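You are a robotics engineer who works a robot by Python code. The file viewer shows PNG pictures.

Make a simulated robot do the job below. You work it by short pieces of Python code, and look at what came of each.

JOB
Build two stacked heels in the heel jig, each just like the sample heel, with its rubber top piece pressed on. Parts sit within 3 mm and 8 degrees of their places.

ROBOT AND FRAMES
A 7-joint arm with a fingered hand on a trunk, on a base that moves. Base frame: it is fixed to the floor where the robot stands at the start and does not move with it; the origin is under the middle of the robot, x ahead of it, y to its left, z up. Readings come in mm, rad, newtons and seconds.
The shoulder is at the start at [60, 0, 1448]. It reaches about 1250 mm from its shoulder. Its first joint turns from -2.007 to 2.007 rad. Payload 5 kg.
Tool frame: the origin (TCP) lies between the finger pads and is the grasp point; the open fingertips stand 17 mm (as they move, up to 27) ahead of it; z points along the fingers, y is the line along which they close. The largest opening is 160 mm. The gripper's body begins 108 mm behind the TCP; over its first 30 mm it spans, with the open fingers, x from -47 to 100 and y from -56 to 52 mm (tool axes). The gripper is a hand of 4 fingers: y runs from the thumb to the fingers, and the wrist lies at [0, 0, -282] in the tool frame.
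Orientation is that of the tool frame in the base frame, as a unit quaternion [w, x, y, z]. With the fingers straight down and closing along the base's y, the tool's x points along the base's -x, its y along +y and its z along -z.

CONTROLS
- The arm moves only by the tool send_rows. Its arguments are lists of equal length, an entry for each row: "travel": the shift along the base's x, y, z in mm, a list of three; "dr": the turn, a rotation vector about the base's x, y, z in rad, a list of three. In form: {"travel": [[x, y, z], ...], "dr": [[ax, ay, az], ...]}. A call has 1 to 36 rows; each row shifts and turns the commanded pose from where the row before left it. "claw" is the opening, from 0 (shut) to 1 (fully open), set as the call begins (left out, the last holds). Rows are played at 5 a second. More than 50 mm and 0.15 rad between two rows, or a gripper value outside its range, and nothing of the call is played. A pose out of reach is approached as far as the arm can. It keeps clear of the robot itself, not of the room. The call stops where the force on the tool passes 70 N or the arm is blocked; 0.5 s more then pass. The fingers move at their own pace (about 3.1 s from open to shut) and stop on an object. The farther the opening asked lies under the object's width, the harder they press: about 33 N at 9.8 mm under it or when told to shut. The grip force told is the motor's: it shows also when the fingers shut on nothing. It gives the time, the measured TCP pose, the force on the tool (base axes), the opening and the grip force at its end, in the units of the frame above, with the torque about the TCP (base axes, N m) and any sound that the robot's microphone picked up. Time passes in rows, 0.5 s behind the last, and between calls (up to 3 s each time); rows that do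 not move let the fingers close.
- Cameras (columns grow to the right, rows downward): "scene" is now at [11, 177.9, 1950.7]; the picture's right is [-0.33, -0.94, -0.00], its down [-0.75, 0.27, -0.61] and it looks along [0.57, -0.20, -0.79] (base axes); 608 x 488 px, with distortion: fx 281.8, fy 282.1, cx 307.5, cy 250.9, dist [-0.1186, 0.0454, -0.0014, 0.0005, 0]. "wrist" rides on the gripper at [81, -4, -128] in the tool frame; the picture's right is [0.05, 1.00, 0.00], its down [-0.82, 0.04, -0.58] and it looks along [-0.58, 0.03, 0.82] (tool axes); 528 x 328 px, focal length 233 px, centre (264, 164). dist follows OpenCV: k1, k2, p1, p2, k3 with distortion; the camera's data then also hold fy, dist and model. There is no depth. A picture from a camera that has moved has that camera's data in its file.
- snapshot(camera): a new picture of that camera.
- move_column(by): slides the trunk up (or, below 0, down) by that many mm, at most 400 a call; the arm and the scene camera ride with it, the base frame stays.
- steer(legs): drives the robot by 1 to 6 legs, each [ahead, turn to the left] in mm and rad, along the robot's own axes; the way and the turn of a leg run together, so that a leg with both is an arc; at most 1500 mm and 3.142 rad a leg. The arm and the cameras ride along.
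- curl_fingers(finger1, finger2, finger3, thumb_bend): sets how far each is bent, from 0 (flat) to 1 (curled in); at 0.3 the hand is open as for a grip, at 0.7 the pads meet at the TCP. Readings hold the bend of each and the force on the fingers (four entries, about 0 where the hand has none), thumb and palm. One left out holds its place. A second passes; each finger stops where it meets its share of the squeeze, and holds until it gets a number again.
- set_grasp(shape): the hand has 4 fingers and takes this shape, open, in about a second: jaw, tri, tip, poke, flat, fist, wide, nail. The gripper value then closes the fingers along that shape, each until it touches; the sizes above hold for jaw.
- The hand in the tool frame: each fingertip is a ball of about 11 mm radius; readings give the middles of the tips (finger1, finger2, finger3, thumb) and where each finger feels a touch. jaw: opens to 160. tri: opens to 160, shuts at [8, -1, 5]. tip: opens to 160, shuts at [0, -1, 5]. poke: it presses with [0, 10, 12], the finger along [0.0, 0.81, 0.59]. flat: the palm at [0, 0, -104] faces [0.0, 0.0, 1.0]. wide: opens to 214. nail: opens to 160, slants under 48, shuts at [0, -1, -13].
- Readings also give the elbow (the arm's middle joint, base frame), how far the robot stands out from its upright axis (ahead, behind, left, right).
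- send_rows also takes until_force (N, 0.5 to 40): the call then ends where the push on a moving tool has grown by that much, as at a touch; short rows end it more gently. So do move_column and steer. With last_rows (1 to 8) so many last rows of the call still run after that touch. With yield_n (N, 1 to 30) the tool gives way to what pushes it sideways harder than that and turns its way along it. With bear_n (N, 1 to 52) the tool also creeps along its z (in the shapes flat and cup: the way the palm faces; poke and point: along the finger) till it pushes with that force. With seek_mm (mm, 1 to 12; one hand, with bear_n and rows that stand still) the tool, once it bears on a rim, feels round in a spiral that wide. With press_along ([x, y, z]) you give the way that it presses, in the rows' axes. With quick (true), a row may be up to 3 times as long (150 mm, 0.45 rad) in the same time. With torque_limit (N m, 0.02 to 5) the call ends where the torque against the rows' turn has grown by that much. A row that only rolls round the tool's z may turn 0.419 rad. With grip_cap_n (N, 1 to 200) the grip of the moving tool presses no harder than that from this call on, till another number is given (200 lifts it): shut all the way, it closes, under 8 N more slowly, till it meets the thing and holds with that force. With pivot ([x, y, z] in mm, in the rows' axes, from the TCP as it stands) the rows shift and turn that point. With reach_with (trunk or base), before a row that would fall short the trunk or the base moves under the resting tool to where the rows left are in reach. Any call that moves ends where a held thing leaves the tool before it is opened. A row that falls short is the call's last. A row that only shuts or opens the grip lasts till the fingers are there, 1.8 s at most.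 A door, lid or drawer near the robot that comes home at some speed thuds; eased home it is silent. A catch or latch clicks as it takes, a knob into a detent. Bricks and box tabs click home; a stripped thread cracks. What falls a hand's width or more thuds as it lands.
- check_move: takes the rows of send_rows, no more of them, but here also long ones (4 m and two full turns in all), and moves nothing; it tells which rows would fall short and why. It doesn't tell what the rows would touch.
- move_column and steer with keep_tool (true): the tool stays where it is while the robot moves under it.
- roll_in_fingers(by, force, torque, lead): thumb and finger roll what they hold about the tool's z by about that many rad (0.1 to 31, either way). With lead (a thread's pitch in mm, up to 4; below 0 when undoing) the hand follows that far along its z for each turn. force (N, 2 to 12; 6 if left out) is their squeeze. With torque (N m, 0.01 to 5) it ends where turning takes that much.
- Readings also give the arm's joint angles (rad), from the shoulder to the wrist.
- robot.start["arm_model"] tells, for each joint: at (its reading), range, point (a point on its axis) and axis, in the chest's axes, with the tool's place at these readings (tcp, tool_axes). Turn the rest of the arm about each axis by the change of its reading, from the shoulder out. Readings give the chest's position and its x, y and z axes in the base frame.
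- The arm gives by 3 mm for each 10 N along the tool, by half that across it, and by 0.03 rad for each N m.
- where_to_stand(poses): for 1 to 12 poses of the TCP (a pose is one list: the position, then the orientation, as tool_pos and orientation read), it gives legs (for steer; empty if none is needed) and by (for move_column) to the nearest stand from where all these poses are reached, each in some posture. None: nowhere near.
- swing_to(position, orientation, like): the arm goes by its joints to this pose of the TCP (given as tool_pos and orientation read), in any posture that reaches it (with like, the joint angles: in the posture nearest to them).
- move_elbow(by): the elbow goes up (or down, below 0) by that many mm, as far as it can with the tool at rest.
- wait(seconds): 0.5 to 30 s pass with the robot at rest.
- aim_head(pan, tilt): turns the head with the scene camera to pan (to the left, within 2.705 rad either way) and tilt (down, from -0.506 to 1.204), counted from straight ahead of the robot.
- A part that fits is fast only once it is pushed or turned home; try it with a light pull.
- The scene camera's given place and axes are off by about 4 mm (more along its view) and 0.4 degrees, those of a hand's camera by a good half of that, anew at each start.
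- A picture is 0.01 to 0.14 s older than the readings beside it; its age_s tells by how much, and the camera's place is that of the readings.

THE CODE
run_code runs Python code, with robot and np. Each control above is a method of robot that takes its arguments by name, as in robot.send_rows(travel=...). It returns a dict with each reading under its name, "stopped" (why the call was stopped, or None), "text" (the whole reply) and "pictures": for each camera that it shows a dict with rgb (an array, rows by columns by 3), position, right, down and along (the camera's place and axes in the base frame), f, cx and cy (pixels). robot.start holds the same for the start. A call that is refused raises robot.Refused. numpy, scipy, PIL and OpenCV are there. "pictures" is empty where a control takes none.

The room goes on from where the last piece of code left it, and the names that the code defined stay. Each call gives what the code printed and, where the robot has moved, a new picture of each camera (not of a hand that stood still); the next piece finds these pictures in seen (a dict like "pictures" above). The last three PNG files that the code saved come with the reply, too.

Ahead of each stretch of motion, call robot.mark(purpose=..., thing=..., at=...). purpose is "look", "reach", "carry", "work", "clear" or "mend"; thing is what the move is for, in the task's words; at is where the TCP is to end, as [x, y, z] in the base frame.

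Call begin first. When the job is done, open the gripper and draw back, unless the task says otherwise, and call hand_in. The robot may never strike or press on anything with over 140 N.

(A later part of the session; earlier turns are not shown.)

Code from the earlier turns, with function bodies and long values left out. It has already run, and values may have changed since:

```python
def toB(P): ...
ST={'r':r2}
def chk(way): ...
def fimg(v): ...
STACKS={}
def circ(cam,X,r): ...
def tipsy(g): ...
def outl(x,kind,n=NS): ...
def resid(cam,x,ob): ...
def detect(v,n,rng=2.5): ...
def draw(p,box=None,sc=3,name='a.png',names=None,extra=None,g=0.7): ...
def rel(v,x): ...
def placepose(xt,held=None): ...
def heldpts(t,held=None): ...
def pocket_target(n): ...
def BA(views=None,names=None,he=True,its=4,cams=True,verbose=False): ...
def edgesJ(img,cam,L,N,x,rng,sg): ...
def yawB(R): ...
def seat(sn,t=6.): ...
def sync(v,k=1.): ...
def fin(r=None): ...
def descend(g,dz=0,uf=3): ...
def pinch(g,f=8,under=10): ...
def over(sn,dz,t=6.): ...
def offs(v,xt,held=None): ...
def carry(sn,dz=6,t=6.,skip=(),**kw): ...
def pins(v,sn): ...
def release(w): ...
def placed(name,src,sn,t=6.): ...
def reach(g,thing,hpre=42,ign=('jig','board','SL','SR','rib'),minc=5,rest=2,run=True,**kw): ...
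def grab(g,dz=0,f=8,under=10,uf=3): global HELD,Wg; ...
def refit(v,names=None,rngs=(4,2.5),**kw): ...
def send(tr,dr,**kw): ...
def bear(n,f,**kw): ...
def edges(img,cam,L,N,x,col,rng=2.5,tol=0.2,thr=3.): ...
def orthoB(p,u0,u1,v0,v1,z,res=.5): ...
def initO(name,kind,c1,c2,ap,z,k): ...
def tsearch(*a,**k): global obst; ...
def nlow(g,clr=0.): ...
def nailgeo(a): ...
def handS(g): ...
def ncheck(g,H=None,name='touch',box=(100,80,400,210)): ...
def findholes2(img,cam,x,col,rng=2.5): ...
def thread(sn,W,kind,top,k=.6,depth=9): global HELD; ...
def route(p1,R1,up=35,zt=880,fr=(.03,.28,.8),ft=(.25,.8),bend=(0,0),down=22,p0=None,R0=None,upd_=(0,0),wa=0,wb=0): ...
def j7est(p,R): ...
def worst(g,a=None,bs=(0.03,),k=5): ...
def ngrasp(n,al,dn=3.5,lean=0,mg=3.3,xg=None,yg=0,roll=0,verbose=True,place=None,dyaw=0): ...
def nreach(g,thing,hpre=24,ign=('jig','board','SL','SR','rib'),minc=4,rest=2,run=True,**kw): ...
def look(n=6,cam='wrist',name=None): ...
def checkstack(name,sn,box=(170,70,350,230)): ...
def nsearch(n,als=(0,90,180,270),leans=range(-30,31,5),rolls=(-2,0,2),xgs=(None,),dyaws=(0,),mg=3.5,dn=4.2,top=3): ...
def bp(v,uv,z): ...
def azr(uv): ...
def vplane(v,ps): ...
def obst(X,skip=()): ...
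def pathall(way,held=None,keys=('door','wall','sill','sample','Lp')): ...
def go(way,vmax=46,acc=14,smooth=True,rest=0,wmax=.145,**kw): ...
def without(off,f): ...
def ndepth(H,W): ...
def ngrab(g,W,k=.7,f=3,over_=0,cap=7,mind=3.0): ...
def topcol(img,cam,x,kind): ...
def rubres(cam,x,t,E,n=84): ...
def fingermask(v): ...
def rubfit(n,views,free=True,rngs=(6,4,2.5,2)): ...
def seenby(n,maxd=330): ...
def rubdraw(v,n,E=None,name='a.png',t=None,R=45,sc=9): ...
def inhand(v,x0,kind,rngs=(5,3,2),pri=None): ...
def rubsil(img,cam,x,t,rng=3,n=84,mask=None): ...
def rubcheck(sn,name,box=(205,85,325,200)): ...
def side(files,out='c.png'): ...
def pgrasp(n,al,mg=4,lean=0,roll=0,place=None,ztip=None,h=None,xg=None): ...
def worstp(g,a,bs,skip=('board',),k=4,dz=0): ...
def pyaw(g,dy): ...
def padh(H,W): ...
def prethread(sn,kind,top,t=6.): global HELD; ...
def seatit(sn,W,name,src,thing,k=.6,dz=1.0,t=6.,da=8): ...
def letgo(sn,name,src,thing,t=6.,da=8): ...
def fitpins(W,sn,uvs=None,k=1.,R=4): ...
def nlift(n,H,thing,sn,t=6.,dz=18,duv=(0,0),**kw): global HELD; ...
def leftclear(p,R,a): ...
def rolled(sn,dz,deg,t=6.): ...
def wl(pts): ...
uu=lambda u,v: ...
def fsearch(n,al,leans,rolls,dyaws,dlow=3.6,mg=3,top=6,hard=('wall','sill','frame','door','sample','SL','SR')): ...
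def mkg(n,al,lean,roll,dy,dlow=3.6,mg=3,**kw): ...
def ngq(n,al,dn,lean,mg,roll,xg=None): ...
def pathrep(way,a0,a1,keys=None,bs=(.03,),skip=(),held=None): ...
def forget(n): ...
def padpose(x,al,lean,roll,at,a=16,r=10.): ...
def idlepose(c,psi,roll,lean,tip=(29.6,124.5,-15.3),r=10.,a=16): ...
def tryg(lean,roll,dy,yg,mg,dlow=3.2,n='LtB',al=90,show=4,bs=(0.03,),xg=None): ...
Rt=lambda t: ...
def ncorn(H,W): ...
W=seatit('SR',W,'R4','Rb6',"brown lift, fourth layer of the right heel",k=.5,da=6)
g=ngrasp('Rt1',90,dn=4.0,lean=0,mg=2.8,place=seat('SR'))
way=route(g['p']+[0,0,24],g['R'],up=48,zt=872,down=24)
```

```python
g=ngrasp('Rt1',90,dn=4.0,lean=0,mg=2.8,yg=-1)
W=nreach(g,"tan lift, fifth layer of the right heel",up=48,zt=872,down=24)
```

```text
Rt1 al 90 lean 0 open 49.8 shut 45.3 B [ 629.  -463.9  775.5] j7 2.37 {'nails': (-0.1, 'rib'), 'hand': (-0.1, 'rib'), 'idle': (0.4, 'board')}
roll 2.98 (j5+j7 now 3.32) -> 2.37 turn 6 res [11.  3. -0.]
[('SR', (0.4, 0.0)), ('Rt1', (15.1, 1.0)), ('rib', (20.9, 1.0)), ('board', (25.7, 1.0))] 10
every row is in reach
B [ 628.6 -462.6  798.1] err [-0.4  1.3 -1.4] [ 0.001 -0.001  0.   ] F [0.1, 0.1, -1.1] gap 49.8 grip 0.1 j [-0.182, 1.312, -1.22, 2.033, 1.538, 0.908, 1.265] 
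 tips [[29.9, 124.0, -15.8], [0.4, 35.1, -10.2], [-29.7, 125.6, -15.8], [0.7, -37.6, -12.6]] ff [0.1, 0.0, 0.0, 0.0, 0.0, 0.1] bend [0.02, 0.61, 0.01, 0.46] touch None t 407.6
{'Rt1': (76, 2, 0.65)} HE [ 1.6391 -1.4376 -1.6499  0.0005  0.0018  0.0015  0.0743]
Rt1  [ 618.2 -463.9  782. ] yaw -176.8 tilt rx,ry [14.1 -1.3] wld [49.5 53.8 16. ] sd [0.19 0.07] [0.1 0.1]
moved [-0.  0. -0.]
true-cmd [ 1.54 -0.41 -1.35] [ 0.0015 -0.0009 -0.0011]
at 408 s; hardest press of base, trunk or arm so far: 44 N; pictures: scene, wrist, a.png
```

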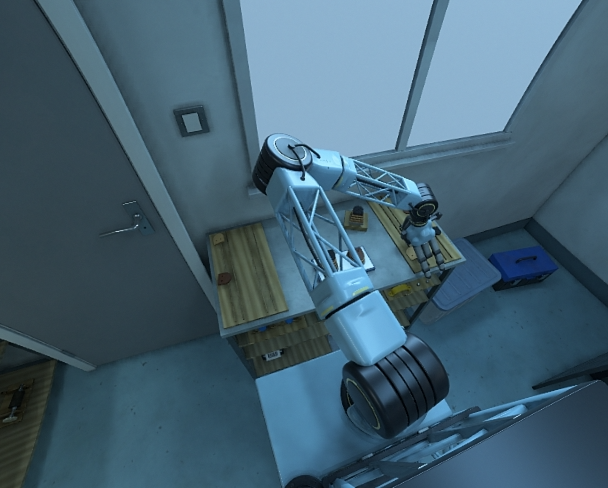

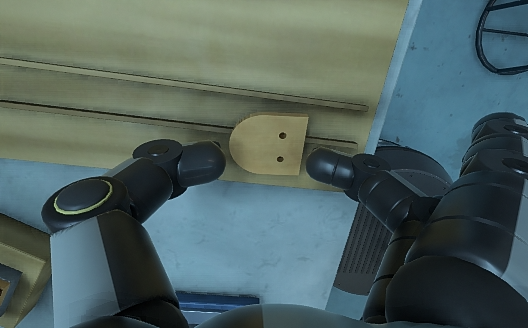

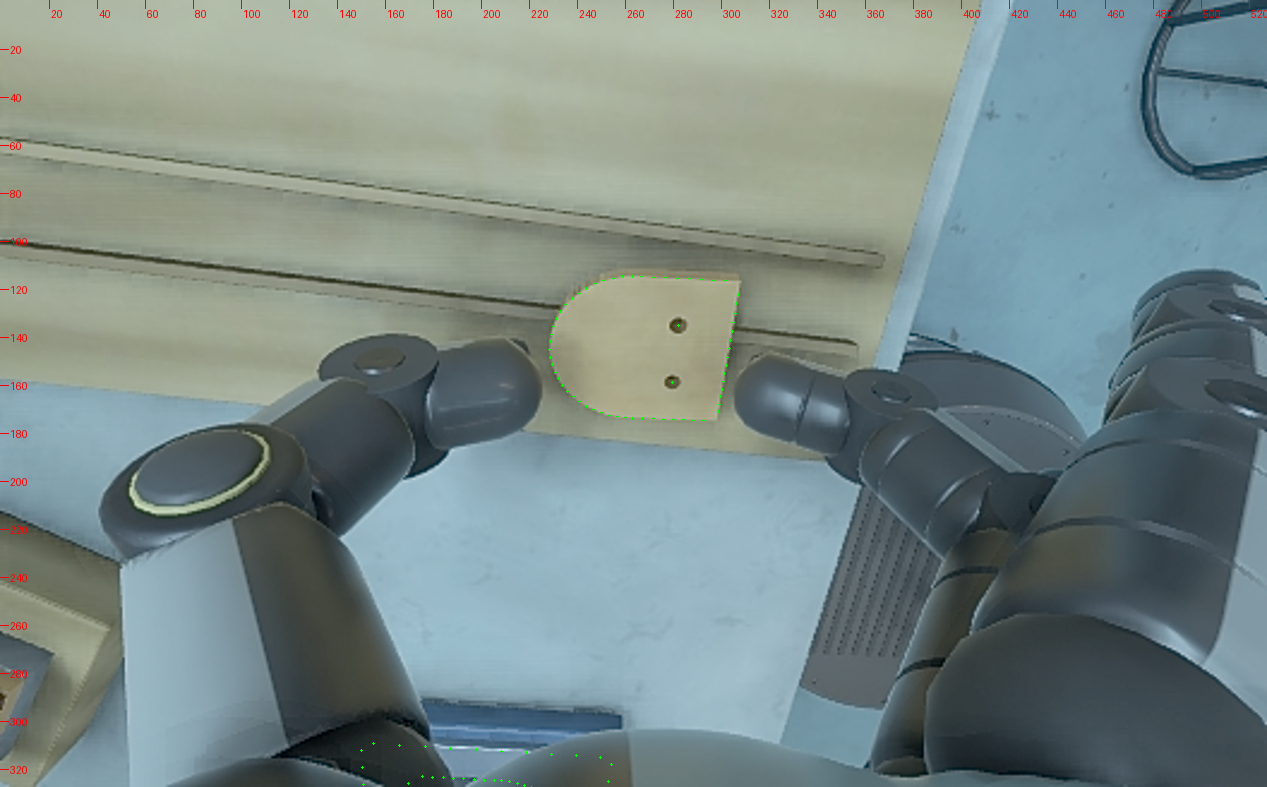

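```python
sync(W,.7);r=go([(g['p']-[0,0,.5],g['R'])],vmax=4.5,acc=3,until_force=2);fin()
W,H=ncheck(g)
```

```text
true-cmd [ 1.54 -0.41 -1.35] [ 0.0015 -0.0009 -0.0011]
STOPPED stopped in row 6: the force on the tool changed by as much as was asked; the commanded pose now lies on the row's line, as far along as the tool got
B [ 626.8 -462.7  775.7] err [-2.2  1.2  0.1] [ 0.001 -0.001  0.   ] F [0.3, 0.0, 0.3] gap 49.7 grip 0.1 j [-0.168, 1.332, -1.183, 2.026, 1.573, 0.881, 1.25] 
 tips [[29.9, 124.0, -15.8], [0.4, 35.1, -10.2], [-29.7, 125.6, -15.8], [0.7, -37.6, -12.6]] ff [0.0, 1.0, 0.0, 0.1, 0.1, 0.1] bend [0.02, 0.61, 0.01, 0.46] touch [None, [1.8, 27.9, -2.5], None, None] t 409.7
inhand p [ 0.24 11.23 -6.07] yaw,rx,ry [-90.2   0.2   0.4] chg [-1.6  1.6 -0. ] [ 0.2  0.3 -0.2] n 67 2 rms 0.3 sd [0.2  0.06 0.32] [0.3 0.3 0.4] holes [[284.15, 144.67, 2.53], [281.05, 170.55, 2.51]]
finger nail depth 5.6 edge gap 2.2 at [18.2 -0.2] pad centre h 4.3
thumb nail depth 5.6 edge gap 3.3 at [-41.1  -0.4] pad centre h 6.2
at 410 s; hardest press of base, trunk or arm so far: 44 N; pictures: scene, wrist, a.png
```

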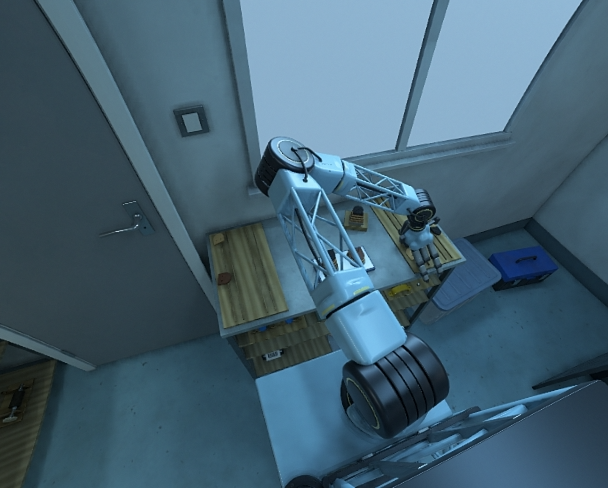

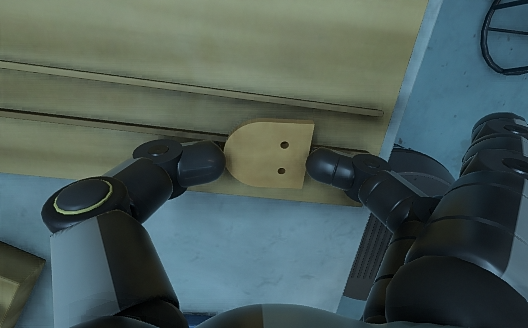

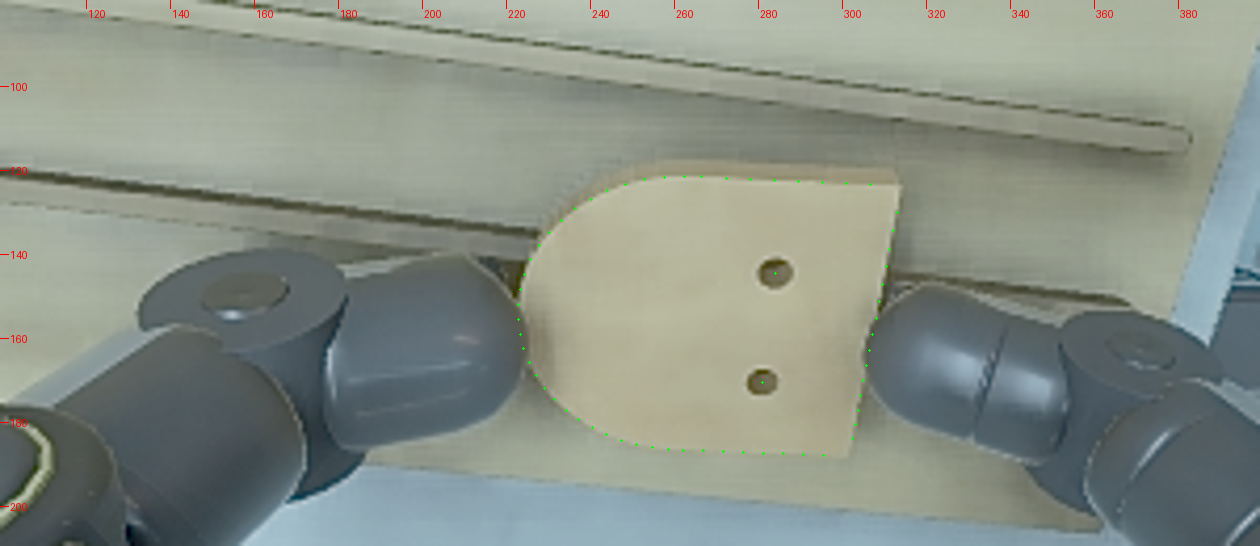

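```python
r=bear(7,1.5,claw=g['ask']/160,grip_cap_n=7)
W,H=ncheck(g,H,name='grip');padh(H,W)
```

```text
B [ 626.8 -462.5  776.1] err [-2.3  1.4  0. ] [ 0.001 -0.001  0.   ] F [0.5, 0.1, 1.2] gap 46.4 grip 7.1 j [-0.168, 1.33, -1.183, 2.026, 1.571, 0.881, 1.251] 
 tips [[29.6, 95.8, 4.6], [0.0, 32.1, -12.5], [-29.9, 101.7, 2.4], [-0.4, -35.2, -14.1]] ff [0.1, 5.1, 0.0, 0.0, 4.7, 0.0] bend [0.26, 0.63, 0.19, 0.47] touch [None, [-1.8, 27.4, -2.6], None, [-3.5, -26.8, -2.8]] t 411.9
 stopped None
inhand p [-0.04 11.14 -5.87] yaw,rx,ry [-89.5   0.1   0.6] chg [-0.3 -0.1  0.2] [-0.2  0.2  0.7] n 61 2 rms 0.36 sd [0.25 0.08 0.4 ] [0.3 0.4 0.4] holes [[283.71, 144.85, 2.5], [281.06, 170.72, 2.5]]
finger nail depth 2.7 edge gap -1.2 at [14.8 -0.1] pad centre h 6.8
thumb nail depth 3.3 edge gap 0.2 at [-38.    0.4] pad centre h 7.8
finger pad centre h 6.8 gap -1.6 at [20.9 -0.2]
thumb pad centre h 7.8 gap -0.4 at [-46.4   0.1]
at 412 s; hardest press of base, trunk or arm so far: 44 N; pictures: scene, wrist, a.png
```

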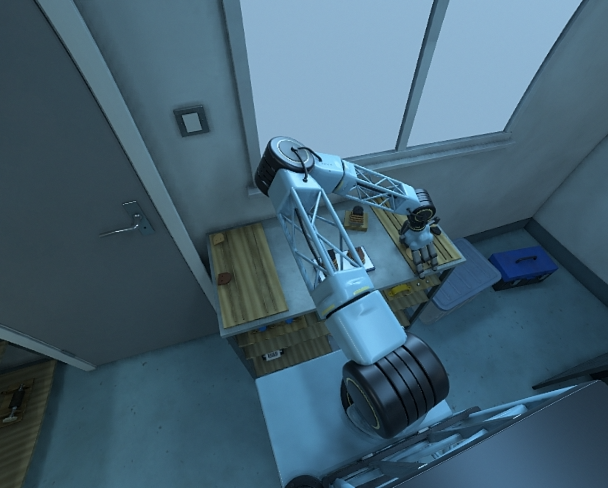

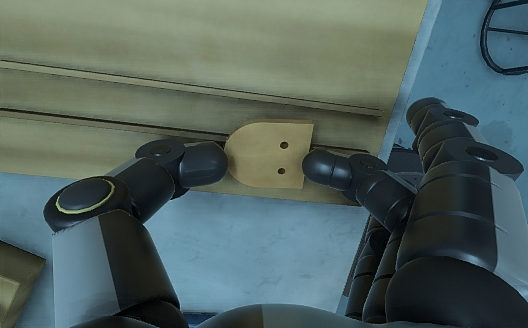

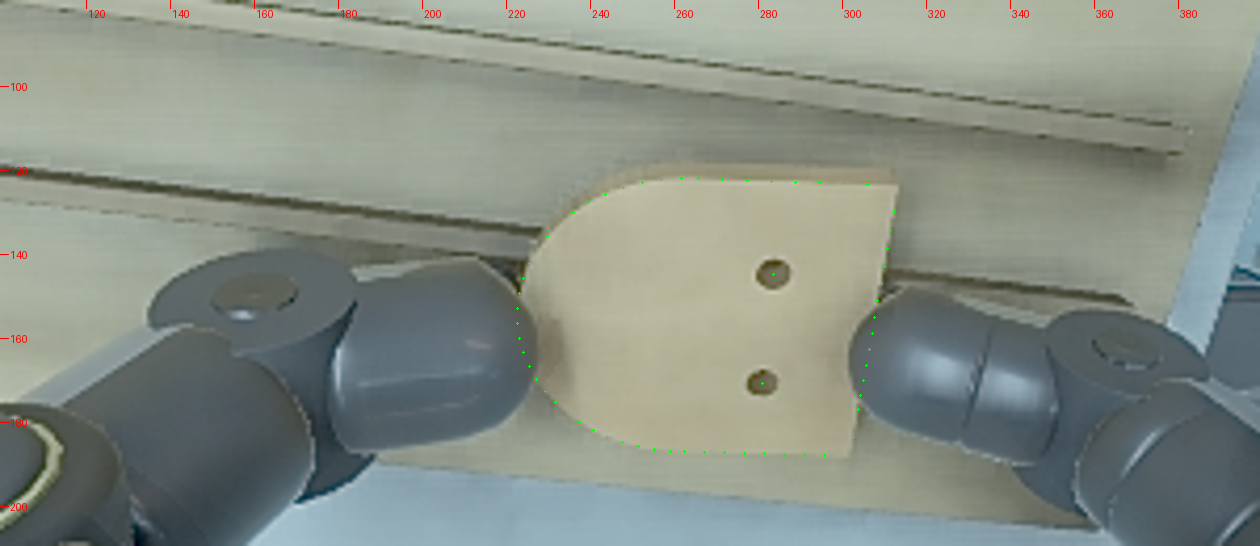

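```python
W=nlift('Rt1',H,"tan lift, fifth layer of the right heel",'SR',dz=18)
assert W['nd'][:,0].min()>1.5 and ST['r']['grip_force']>5
sync(W,.6);way,pc=carry('SR',dz=7,up=45,zt=882,fr=(.06,.35,.85))
res=pathrep(way,52,52,held=heldpts(6),bs=(.03,.27));chk(way)
assert min(v[0] for k,v in res.items() if v[1]>.02)>8
r=go(way,vmax=34,acc=9,rest=2);fin()
W=prethread('SR','tan',['R4'])
```

```text
B [ 627.6 -463.3  794.4] err [-1.4  0.6  0.3] [ 0.001 -0.001  0.   ] F [-0.4, 0.2, -1.0] gap 46.2 grip 7.1 j [-0.175, 1.306, -1.203, 2.033, 1.539, 0.888, 1.264] 
 tips [[29.6, 95.8, 4.6], [-0.1, 32.0, -10.6], [-29.9, 101.7, 2.4], [-0.4, -35.2, -14.1]] ff [0.0, 4.6, 0.0, 0.1, 4.4, 0.0] bend [0.26, 0.63, 0.19, 0.47] touch [None, [-2.7, 27.0, -1.6], None, [-3.5, -26.7, -1.4]] t 413.2
inhand p [-0.09 11.32 -4.98] yaw,rx,ry [-89.4  -3.4   1. ] chg [-0.   0.2  0.9] [-3.4  0.4 -0. ] n 61 2 rms 0.44 sd [0.25 0.08 0.4 ] [0.3 0.4 0.5] holes [[283.87, 143.74, 2.5], [281.32, 170.52, 2.52]]
finger nail depth 3.6 edge gap -1.5 at [14.5  0.2] pad centre h 6.0
thumb nail depth 2.7 edge gap 0.3 at [-38.2   0.6] pad centre h 8.3
true-cmd [-1.06  0.88 -0.51] [ 0.0013 -0.0014 -0.0012]
roll 2.37 (j5+j7 now 2.80) -> -0.41 turn 174 res [10.  3.  0.]
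[('SR', (14.0, 1.0)), ('board', (15.4, 0.0)), ('rib', (16.0, 0.0)), ('sample', (39.6, 1.0))] 25
[('board', (11.3, 0.0, 27)), ('SR', (14.0, 1.0, 110)), ('rib', (15.3, 0.0, 0)), ('sample', (39.6, 1.0, 25))]
every row is in reach
fingertips at the last pose, as now bent (base frame): [[802.0, -2.0, 844.0], [748.0, -45.0, 857.0], [822.0, -59.0, 843.0], [681.0, -60.0, 859.0]]
B [ 678.2 -232.5  844. ] err [-0.7  3.3 -1.6] [ 0.002 -0.    -0.005] F [-0.2, 0.1, -0.5] gap 46.2 grip 6.5 j [-0.384, 0.951, -1.054, 2.161, 1.251, 0.911, -1.449] 
 tips [[29.6, 95.8, 4.6], [-0.1, 32.0, -10.6], [-29.9, 101.7, 2.4], [-0.4, -35.2, -14.1]] ff [0.0, 4.3, 0.0, 0.0, 4.3, 0.0] bend [0.26, 0.63, 0.19, 0.47] touch [None, [-4.2, 27.9, -1.2], None, [-4.0, -27.1, -1.8]] t 418.7
inhand p [-0.02 11.35 -5.07] yaw,rx,ry [-89.3  -3.4   1.1] chg [ 0.1  0.  -0.1] [-0.   0.1  0.1] n 51 2 rms 0.39 sd [0.25 0.07 0.41] [0.3 0.5 0.4] holes [[283.82, 143.58, 2.54], [281.32, 170.43, 2.55]]
{'J': (31, 0, 0.23), 'JL': (17, 0, 0.27)} HE [ 1.6334 -1.4417 -1.6499  0.0005  0.0018  0.0015  0.0725]
part vs target [-1.53  2.58  6.33] rot(part axes) [ 0.13  0.07 -0.2 ]
true-cmd [-1.55  2.59 -0.77] [ 0.0025  0.0001 -0.0053]
at 419 s; hardest press of base, trunk or arm so far: 44 N; pictures: scene, wrist, a.png
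```

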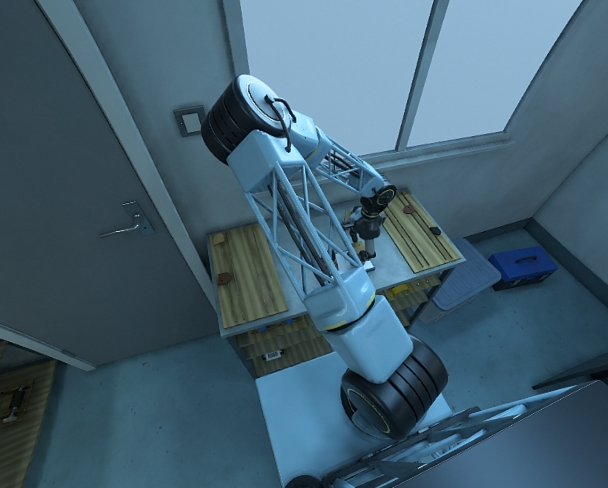

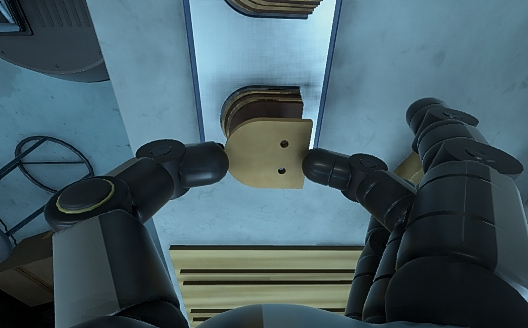

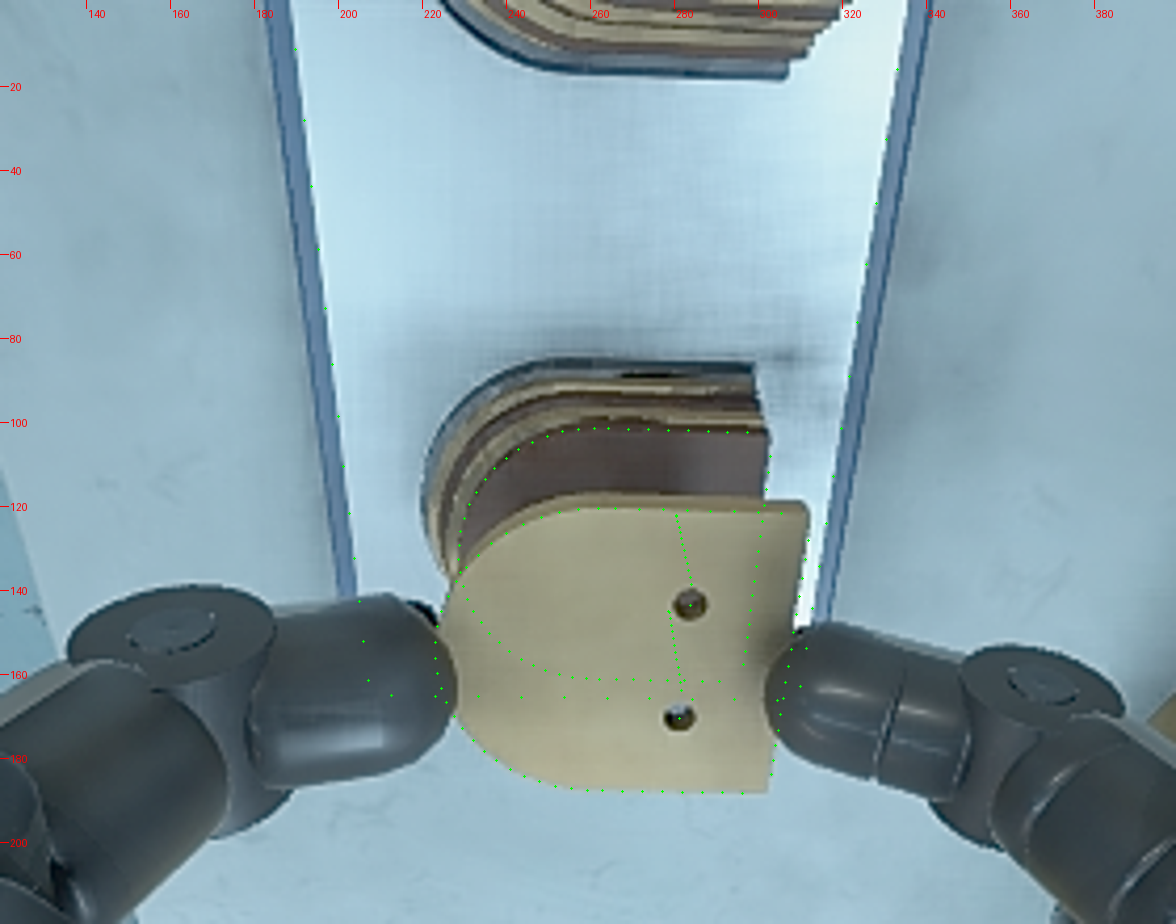

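```python
robot.mark(purpose="carry",thing="tan lift, fifth layer of the right heel",at=placepose(seat('SR'))[0].tolist())
W=thread('SR',W,'tan',['R4'],k=.85)
```

```text
true-cmd [-1.55  2.59 -0.77] [ 0.0025  0.0001 -0.0053]
B [ 678.9 -238.3  829.9] err [-0.1 -2.4  0.4] [0.001 0.004 0.005] F [0.7, 0.7, -0.2] gap 41.8 grip 6.8 j [-0.36, 0.969, -1.023, 2.152, 1.276, 0.895, -1.475] 
 tips [[29.6, 95.8, 4.6], [-0.1, 32.0, -10.6], [-29.9, 101.7, 2.4], [-0.4, -35.2, -14.1]] ff [0.1, 5.8, 0.0, 0.1, 5.6, 0.0] bend [0.26, 0.63, 0.19, 0.47] touch [None, [-3.2, 27.3, -1.0], None, [-4.7, -27.3, -2.5]] t 420.6
stopped None
inhand p [-0.06 11.49 -4.97] yaw,rx,ry [-89.4  -3.5   1.1] chg [-0.   0.1  0.1] [-0.1  0.  -0. ] n 50 2 rms 0.33 sd [0.26 0.07 0.43] [0.3 0.5 0.4] holes [[284.12, 143.55, 2.64], [281.59, 170.51, 2.66]]
{'J': (29, 0, 0.25), 'JL': (18, 0, 0.32)} HE [ 1.6442 -1.445  -1.6499  0.0005  0.0018  0.0015  0.0745]
part vs target [-0.69 -0.85 -8.52] rot(part axes) [0.16 0.18 0.25]
true-cmd [-0.71 -0.88  0.51] [0.002  0.0037 0.0043]
at 421 s; hardest press of base, trunk or arm so far: 44 N; pictures: scene, wrist, a.png
```

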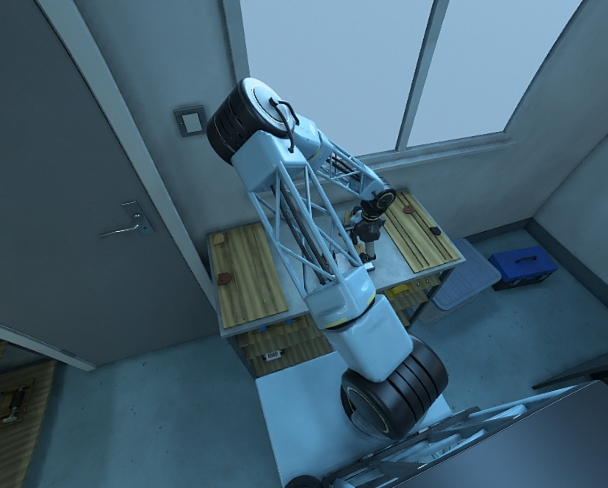

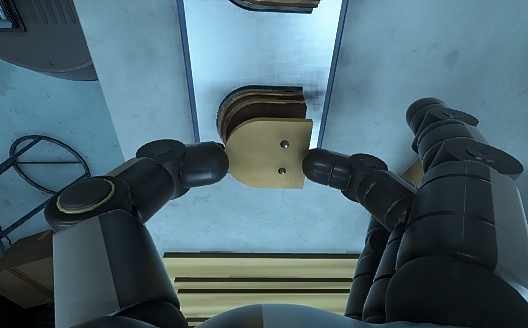

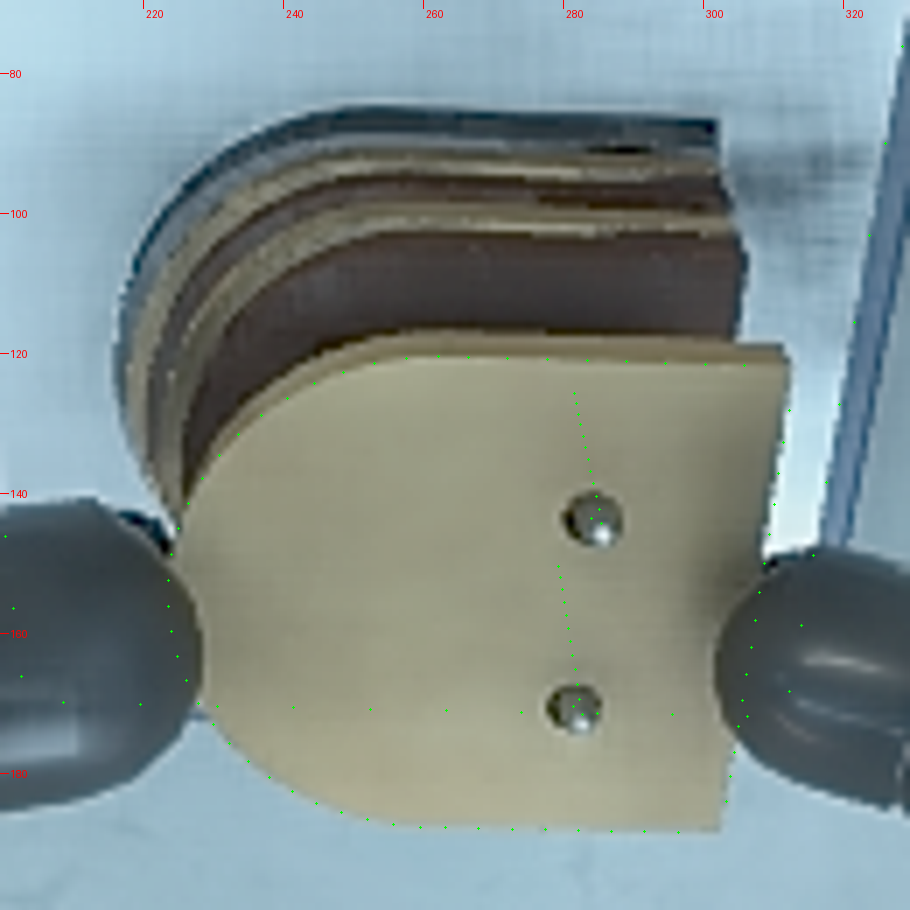

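```python
W=seatit('SR',W,'R5','Rt1',"tan lift, fifth layer of the right heel",k=.5,da=9.5)
fitpins(W,'SR',k=0);print(STACKS['SR'][1],ST['r']['elbow'])
```

```text
true-cmd [-0.71 -0.88  0.51] [0.002  0.0037 0.0043]
B [ 680.1 -237.1  810. ] err [ 1.2 -1.3 -0.5] [-0.008 -0.004  0.003] F [0.5, -0.5, -0.4] gap 42.0 grip 6.5 j [-0.351, 0.995, -0.997, 2.152, 1.323, 0.873, -1.503] 
 tips [[29.6, 95.8, 4.6], [-0.1, 32.0, -10.6], [-29.9, 103.8, 1.5], [-0.4, -35.2, -14.1]] ff [0.0, 6.8, 0.0, 0.0, 7.0, 0.1] bend [0.26, 0.63, 0.18, 0.5] touch [None, [-2.7, 26.5, -0.8], None, [-3.5, -26.4, -2.2]] t 422.0
above seat [ 1.2 -1.3  0.5]
B [ 679.2 -236.5  814.4] err [ 0.3 -0.7  0.9] [-0.006 -0.005  0.003] F [0.3, 0.5, -0.4] gap 50.5 grip 0.0 j [-0.353, 0.99, -1.002, 2.155, 1.318, 0.873, -1.501] 
 tips [[29.5, 111.1, -3.1], [-0.2, 36.1, -8.5], [-29.8, 113.6, -6.3], [0.2, -38.2, -11.6]] ff [0.0, 0.0, 0.0, 0.0, 0.0, 0.1] bend [0.14, 0.6, 0.1, 0.46] touch None t 423.0
{'J': (27, 0, 0.61), 'JL': (17, 0, 0.3)} HE [ 1.6427 -1.4491 -1.6499  0.0005  0.0018  0.0015  0.0753]
true-cmd [-0.41 -0.67  0.53] [-0.0064 -0.0059  0.0043]
seat holes at [[283.9, 139.6], [281.3, 166.0]]
pins seen [[284.9, 189.2], [288.4, 160.3]] pred [[284.7, 187.0], [288.1, 158.3]] shift [ 0.22 -1.48  0.  ] -0.09 res [ 0.2 -1.1 -0.2  0.9 -0.2] -> [ 690.15 -236.69  784.81]
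30.0 [566.3, 249.5, 1399.4]
at 423 s; hardest press of base, trunk or arm so far: 44 N; pictures: scene, wrist, a.png
```

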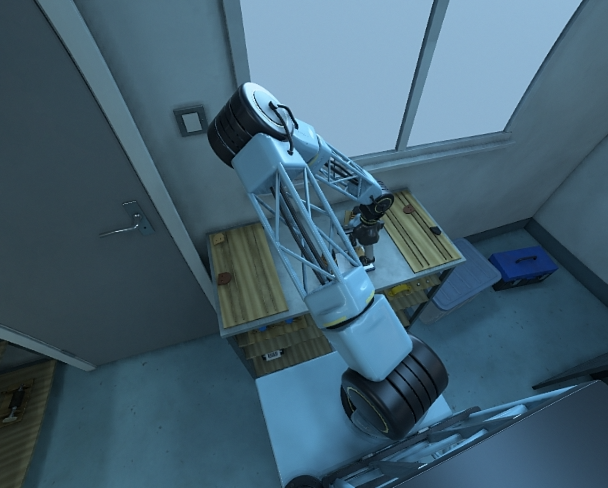

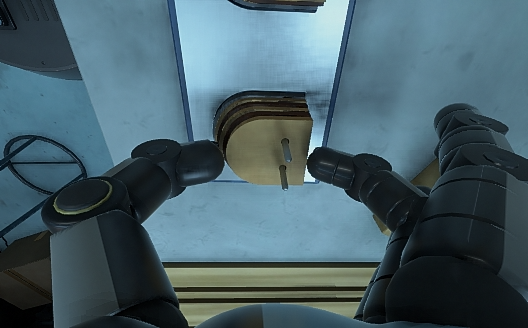

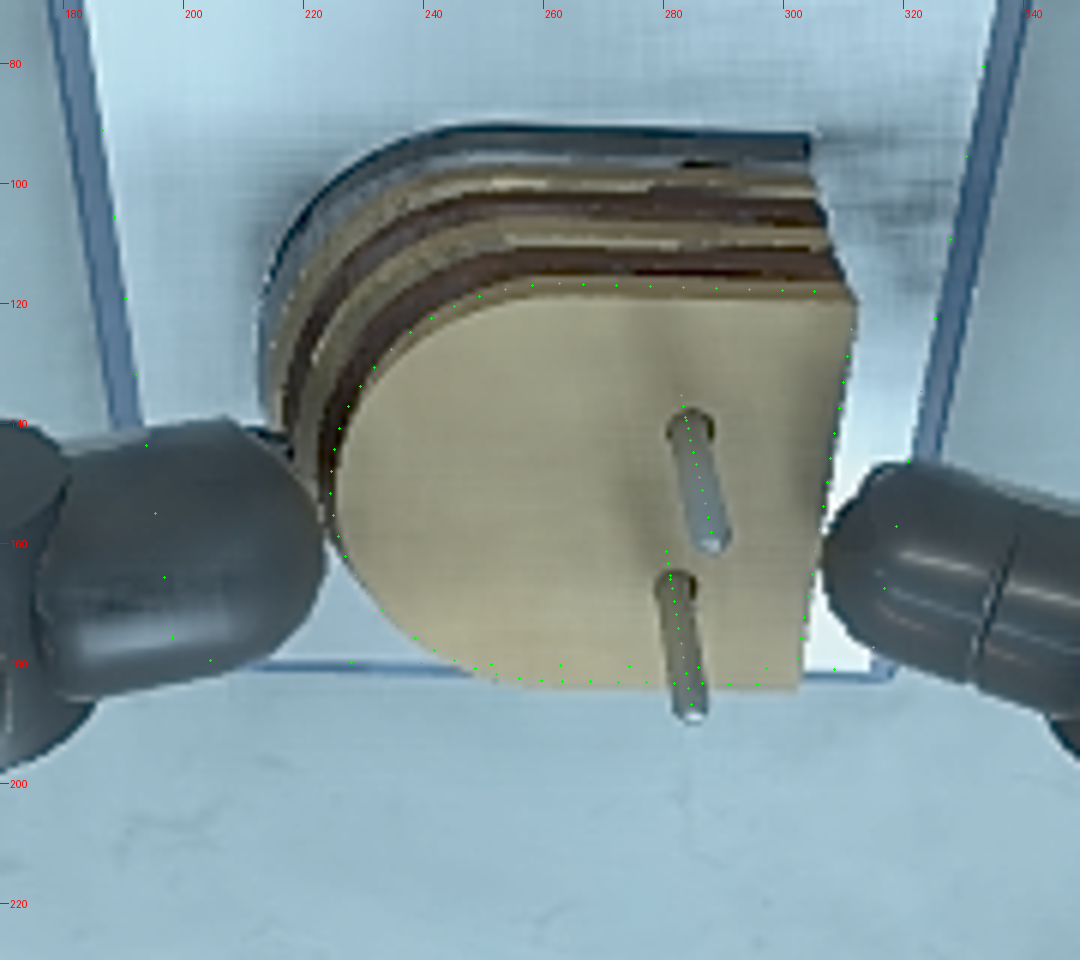

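```python
fitpins(W,'SR',uvs=[[284.9,187.8],[288.4,159.1]])
nsearch('Lb2',als=(0,),leans=range(-15,11,5),rolls=(-2,0,1),xgs=(None,-5,-10),mg=2.8,dn=4.0,top=6)
g=ngrasp('Lb2',0,dn=4.0,lean=-5,mg=2.8,place=seat('SR'));worst(g,k=8,bs=(.03,.25));print('wrist',toB(g['p']+g['R'].apply([0,0,-282])))
way=route(g['p']+[0,0,24],g['R'],up=52,zt=885,down=24,upd_=(0,0));pathrep(way,52,g['ao'],bs=(.03,.12));chk(way)
```

```text
pins seen [[284.9, 187.8], [288.4, 159.1]] pred [[284.7, 187.0], [288.1, 158.3]] shift [ 0.18 -0.58  0.  ] -0.08 res [ 0.2 -0.2 -0.2  0.2 -0.2] -> [ 690.32 -237.27  784.81]
Lb2 (2.51, 0, -5, 0, -5, 0, {'nails': (2.0, 'rib'), 'hand': (2.4, 'rib'), 'idle': (-14.4, 'board')}, (36.3, 'LtA'), 0.79, 16)
Lb2 (2.49, 0, 5, -2, -10, 0, {'nails': (2.3, 'rib'), 'hand': (2.0, 'rib'), 'idle': (-5.1, 'board')}, (39.9, 'LtA'), 0.73, 7)
Lb2 (2.47, 0, 0, -2, -10, 0, {'nails': (2.3, 'rib'), 'hand': (2.0, 'rib'), 'idle': (-7.6, 'board')}, (39.0, 'LtA'), 0.76, 12)
Lb2 (2.46, 0, 0, -2, None, 0, {'nails': (2.3, 'rib'), 'hand': (2.4, 'rib'), 'idle': (-8.1, 'board')}, (38.5, 'LtA'), 0.77, 12)
Lb2 (2.46, 0, 5, -2, -5, 0, {'nails': (2.1, 'rib'), 'hand': (2.6, 'board'), 'idle': (-6.0, 'board')}, (39.1, 'LtA'), 0.74, 7)
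Lb2 (2.45, 0, 0, -2, -5, 0, {'nails': (2.5, 'rib'), 'hand': (2.5, 'board'), 'idle': (-8.5, 'board')}, (38.1, 'LtA'), 0.77, 12)
Lb2 al 0 lean -5 open 44.4 shut 39.1 B [761.8 257.1 774.5] j7 0.79 {'nails': (1.8, 'rib'), 'hand': (1.5, 'rib'), 'idle': (-13.9, 'board'), 'place': (2.5, 'SR'), 'j7place': 1.2}
    (-15.5, 'board', 26, [30.0, 97.0, 6.0, 10.0], [863.0, 262.0, 765.0])
    (-2.0, 'rib', 27, [-30.0, 97.0, 6.0, 10.0], [849.0, 206.0, 781.0])
    (-1.2, 'board', 44, [30.0, 91.0, -11.0, 12.0], [858.0, 268.0, 780.0])
    (1.0, 'board', 27, [-30.0, 97.0, 6.0, 10.0], [849.0, 206.0, 781.0])
    (1.5, 'rib', 6, [0.0, 33.0, -12.0, 10.0], [794.0, 253.0, 787.0])
    (1.8, 'rib', 3, [-5.0, 27.0, -3.0, 1.0], [788.0, 247.0, 779.0])
    (36.8, 'LtA', 24, [30.0, 124.0, -13.0, 10.0], [889.0, 262.0, 783.0])
    (48.5, 'LtA', 28, [30.0, 113.0, -26.0, 12.0], [879.0, 268.0, 796.0])
wrist [ 768.650419    335.49661972 1045.30488091]
roll -0.41 (j5+j7 now -0.18) -> 0.79 turn -11 res [-19.  -5.   0.]
[('SR', (-0.6, 0.0, 5)), ('Lb2', (16.5, 1.0, 1)), ('rib', (16.8, 1.0, 26)), ('board', (18.0, 1.0, 26)), ('jig', (31.8, 0.0, 5)), ('sample', (38.9, 0.01, 25)), ('SL', (40.7, 0.24, 4)), ('LtA', (44.2, 1.0, 24))]
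every row is in reach
fingertips at the last pose, as now bent (base frame): [[780.0, 480.0, 799.0], [706.0, 449.0, 808.0], [785.0, 422.0, 817.0], [632.0, 446.0, 808.0]]
at 423 s; hardest press of base, trunk or arm so far: 44 N; pictures: scene, wrist
```

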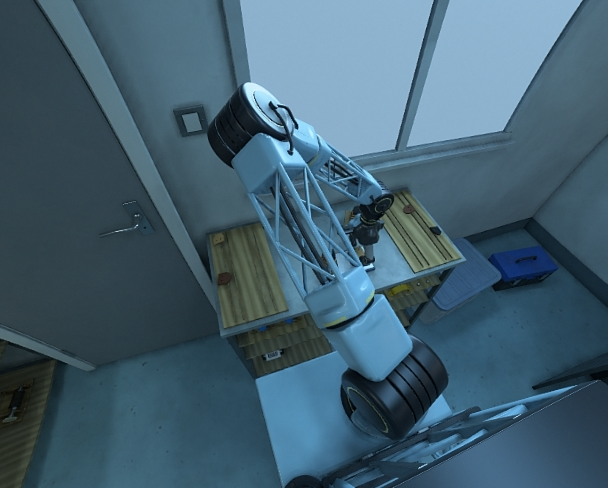

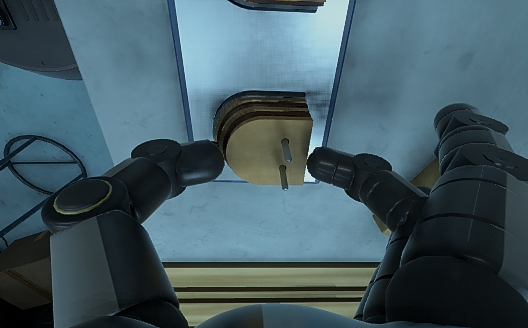

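```python
g=ngrasp('Lb2',0,dn=4.0,lean=5,roll=-1,mg=2.8,place=seat('SR'));worst(g,k=5,bs=(.03,.25));print('wrist',toB(g['p']+g['R'].apply([0,0,-282])))
W=nreach(g,"brown lift, sixth layer of the right heel",up=52,zt=885,down=24);print(toB(np.array(ST['r']['elbow'])))
```

```text
Lb2 al 0 lean 5 open 44.4 shut 39.1 B [762.  257.5 774.4] j7 0.73 {'nails': (1.4, 'rib'), 'hand': (1.6, 'rib'), 'idle': (-7.3, 'board'), 'place': (2.8, 'SR'), 'j7place': 1.17}
    (-9.0, 'board', 26, [30.0, 97.0, 6.0, 10.0], [863.0, 265.0, 771.0])
    (-3.9, 'rib', 27, [-30.0, 97.0, 6.0, 10.0], [850.0, 207.0, 778.0])
    (-2.7, 'board', 27, [-30.0, 97.0, 6.0, 10.0], [850.0, 207.0, 778.0])
    (1.4, 'rib', 3, [-5.0, 27.0, -3.0, 1.0], [788.0, 247.0, 779.0])
    (1.6, 'rib', 6, [0.0, 33.0, -12.0, 10.0], [794.0, 252.0, 788.0])
wrist [ 753.09637667  289.9588657  1054.41399005]
roll -0.41 (j5+j7 now -0.18) -> 0.73 turn -10 res [-9. -4.  0.]
[('SR', (-0.6, 0.0)), ('Lb2', (16.8, 1.0)), ('rib', (22.1, 1.0)), ('board', (25.8, 1.0))] 16
every row is in reach
B [762.4 257.2 797.7] err [ 0.5 -0.3 -0.7] [-0.006 -0.002 -0.004] F [-0.2, -0.3, 0.0] gap 42.3 grip 0.1 j [-1.269, 1.185, -1.077, 1.868, 1.173, 0.935, -0.136] 
 tips [[29.4, 121.8, -11.9], [0.1, 33.3, -11.5], [-28.8, 125.7, -15.0], [0.3, -34.9, -12.8]] ff [0.0, 0.0, 0.0, 0.0, 0.1, 0.0] bend [0.03, 0.63, 0.01, 0.5] touch None t 426.8
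{'J': (16, 0, 0.3), 'Lb2': (84, 2, 0.53)} HE [ 1.6618 -1.4505 -1.6496  0.0005  0.0017  0.0015  0.0791]
Lb2  [763.6 265.6 779.4] yaw 77.2 tilt rx,ry [-2.3 11. ] wld [47.3 51.3 16. ] sd [0.24 0.07] [0.1 0.1]
moved [ 0.  -0.1  0.1]
true-cmd [ 0.05  0.47 -0.87] [-0.0084 -0.0023 -0.0031]
[ 374.90906099  417.02519826 1313.6       ]
at 427 s; hardest press of base, trunk or arm so far: 44 N; pictures: scene, wrist, a.png
```

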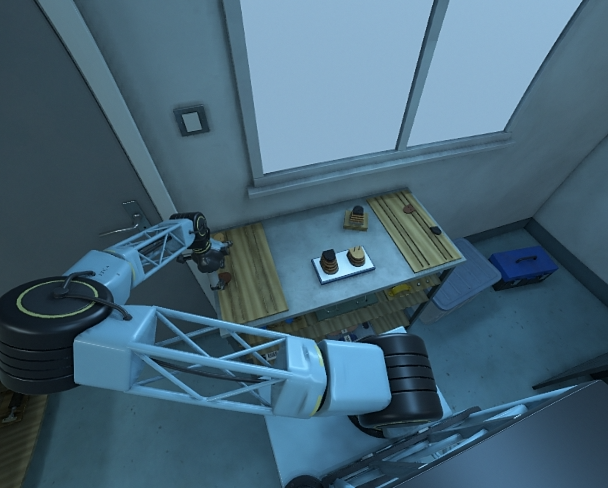

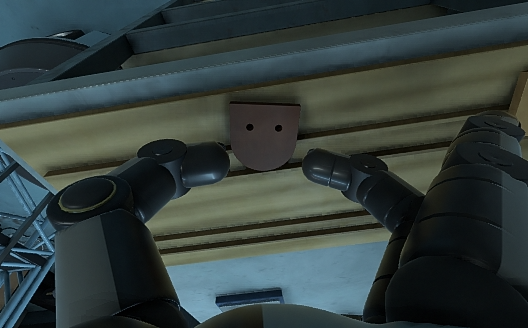

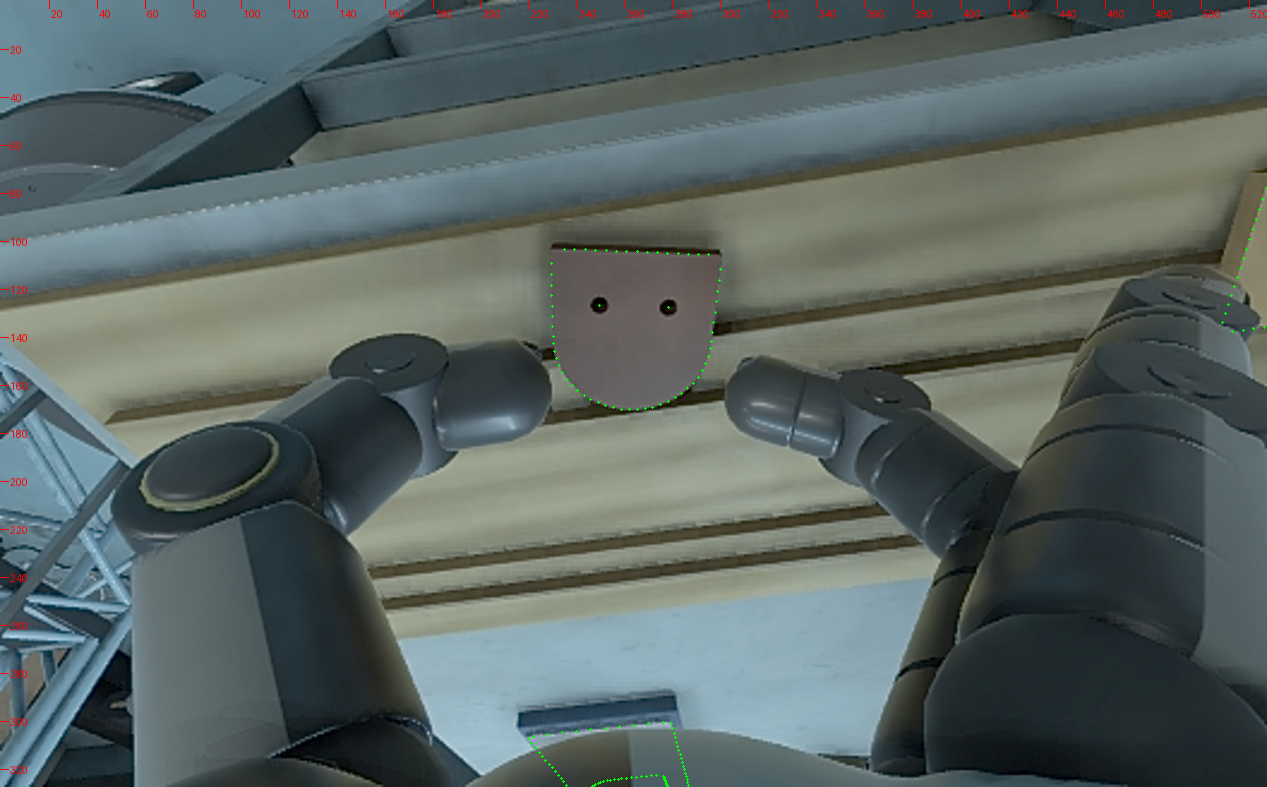

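```python
sync(W,.65);r=go([(g['p']-[0,0,.3],g['R'])],vmax=4.5,acc=3,until_force=2);fin()
W,H=ncheck(g)
if W['nd'][:,0].min()>2.6 and W['nd'][:,1].min()>.5:
    r=bear(7,2.5,claw=g['ask']/160,grip_cap_n=7)
    W,H=ncheck(g,H,name='grip');padh(H,W)
```

```text
true-cmd [ 0.05  0.47 -0.87] [-0.0084 -0.0023 -0.0031]
B [762.7 255.9 774.7] err [ 0.7 -1.6  0.6] [0.001 0.001 0.008] F [-0.1, -0.5, -0.3] gap 42.6 grip 0.0 j [-1.253, 1.211, -1.047, 1.866, 1.216, 0.911, -0.169] 
 tips [[29.4, 121.8, -11.9], [0.1, 33.3, -11.5], [-28.8, 125.7, -15.0], [0.3, -34.9, -12.8]] ff [0.0, 0.0, 0.0, 0.1, 0.1, 0.1] bend [0.03, 0.63, 0.01, 0.5] touch None t 428.4
inhand p [ 9.    0.27 -6.7 ] yaw,rx,ry [0.3 1.  5. ] chg [ 0.1  1.2 -0.6] [-0.  -0.1  0.6] n 64 2 rms 0.45 sd [0.25 0.08 0.43] [0.2 0.5 0.4] holes [[249.72, 145.51, 2.52], [282.45, 146.5, 2.52]]
finger nail depth 4.9 edge gap 3.2 at [ -8.7 -26.8] pad centre h 4.6
thumb nail depth 6.3 edge gap 3.1 at [-8.4 26.8] pad centre h 4.7
B [761.5 254.5 775.1] err [-0.5 -2.9  0. ] [ 0.001 -0.008  0.004] F [1.4, -1.0, 3.6] gap 38.4 grip 7.0 j [-1.255, 1.208, -1.049, 1.869, 1.218, 0.904, -0.169] 
 tips [[30.3, 103.6, 0.7], [0.0, 29.4, -11.8], [-30.5, 94.8, 4.7], [0.1, -31.3, -14.3]] ff [1.8, 5.8, 0.4, 0.0, 6.4, 0.0] bend [0.2, 0.65, 0.26, 0.51] touch [[30.6, 103.8, 9.8], [0.4, 24.6, -2.0], [-21.7, 92.0, 7.9], [2.4, -21.9, -4.0]] t 430.7
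 stopped None
inhand p [ 9.23  1.64 -5.4 ] yaw,rx,ry [0.3 1.4 5.1] chg [0.2 1.4 1.3] [0.4 0.1 0. ] n 55 2 rms 1.02 sd [0.31 0.08 0.55] [0.3 0.5 0.5] holes [[252.19, 144.29, 2.53], [284.43, 145.09, 2.48]]
finger nail depth 3.3 edge gap -2.2 at [ -9.  -21.5] pad centre h 6.2
thumb nail depth 3.6 edge gap 0.9 at [-8.9 24.5] pad centre h 7.3
finger pad centre h 6.2 gap -2.6 at [ -9.9 -27.6]
thumb pad centre h 7.3 gap -0.0 at [-9.7 33.2]
at 431 s; hardest press of base, trunk or arm so far: 44 N; pictures: scene, wrist, a.png
```

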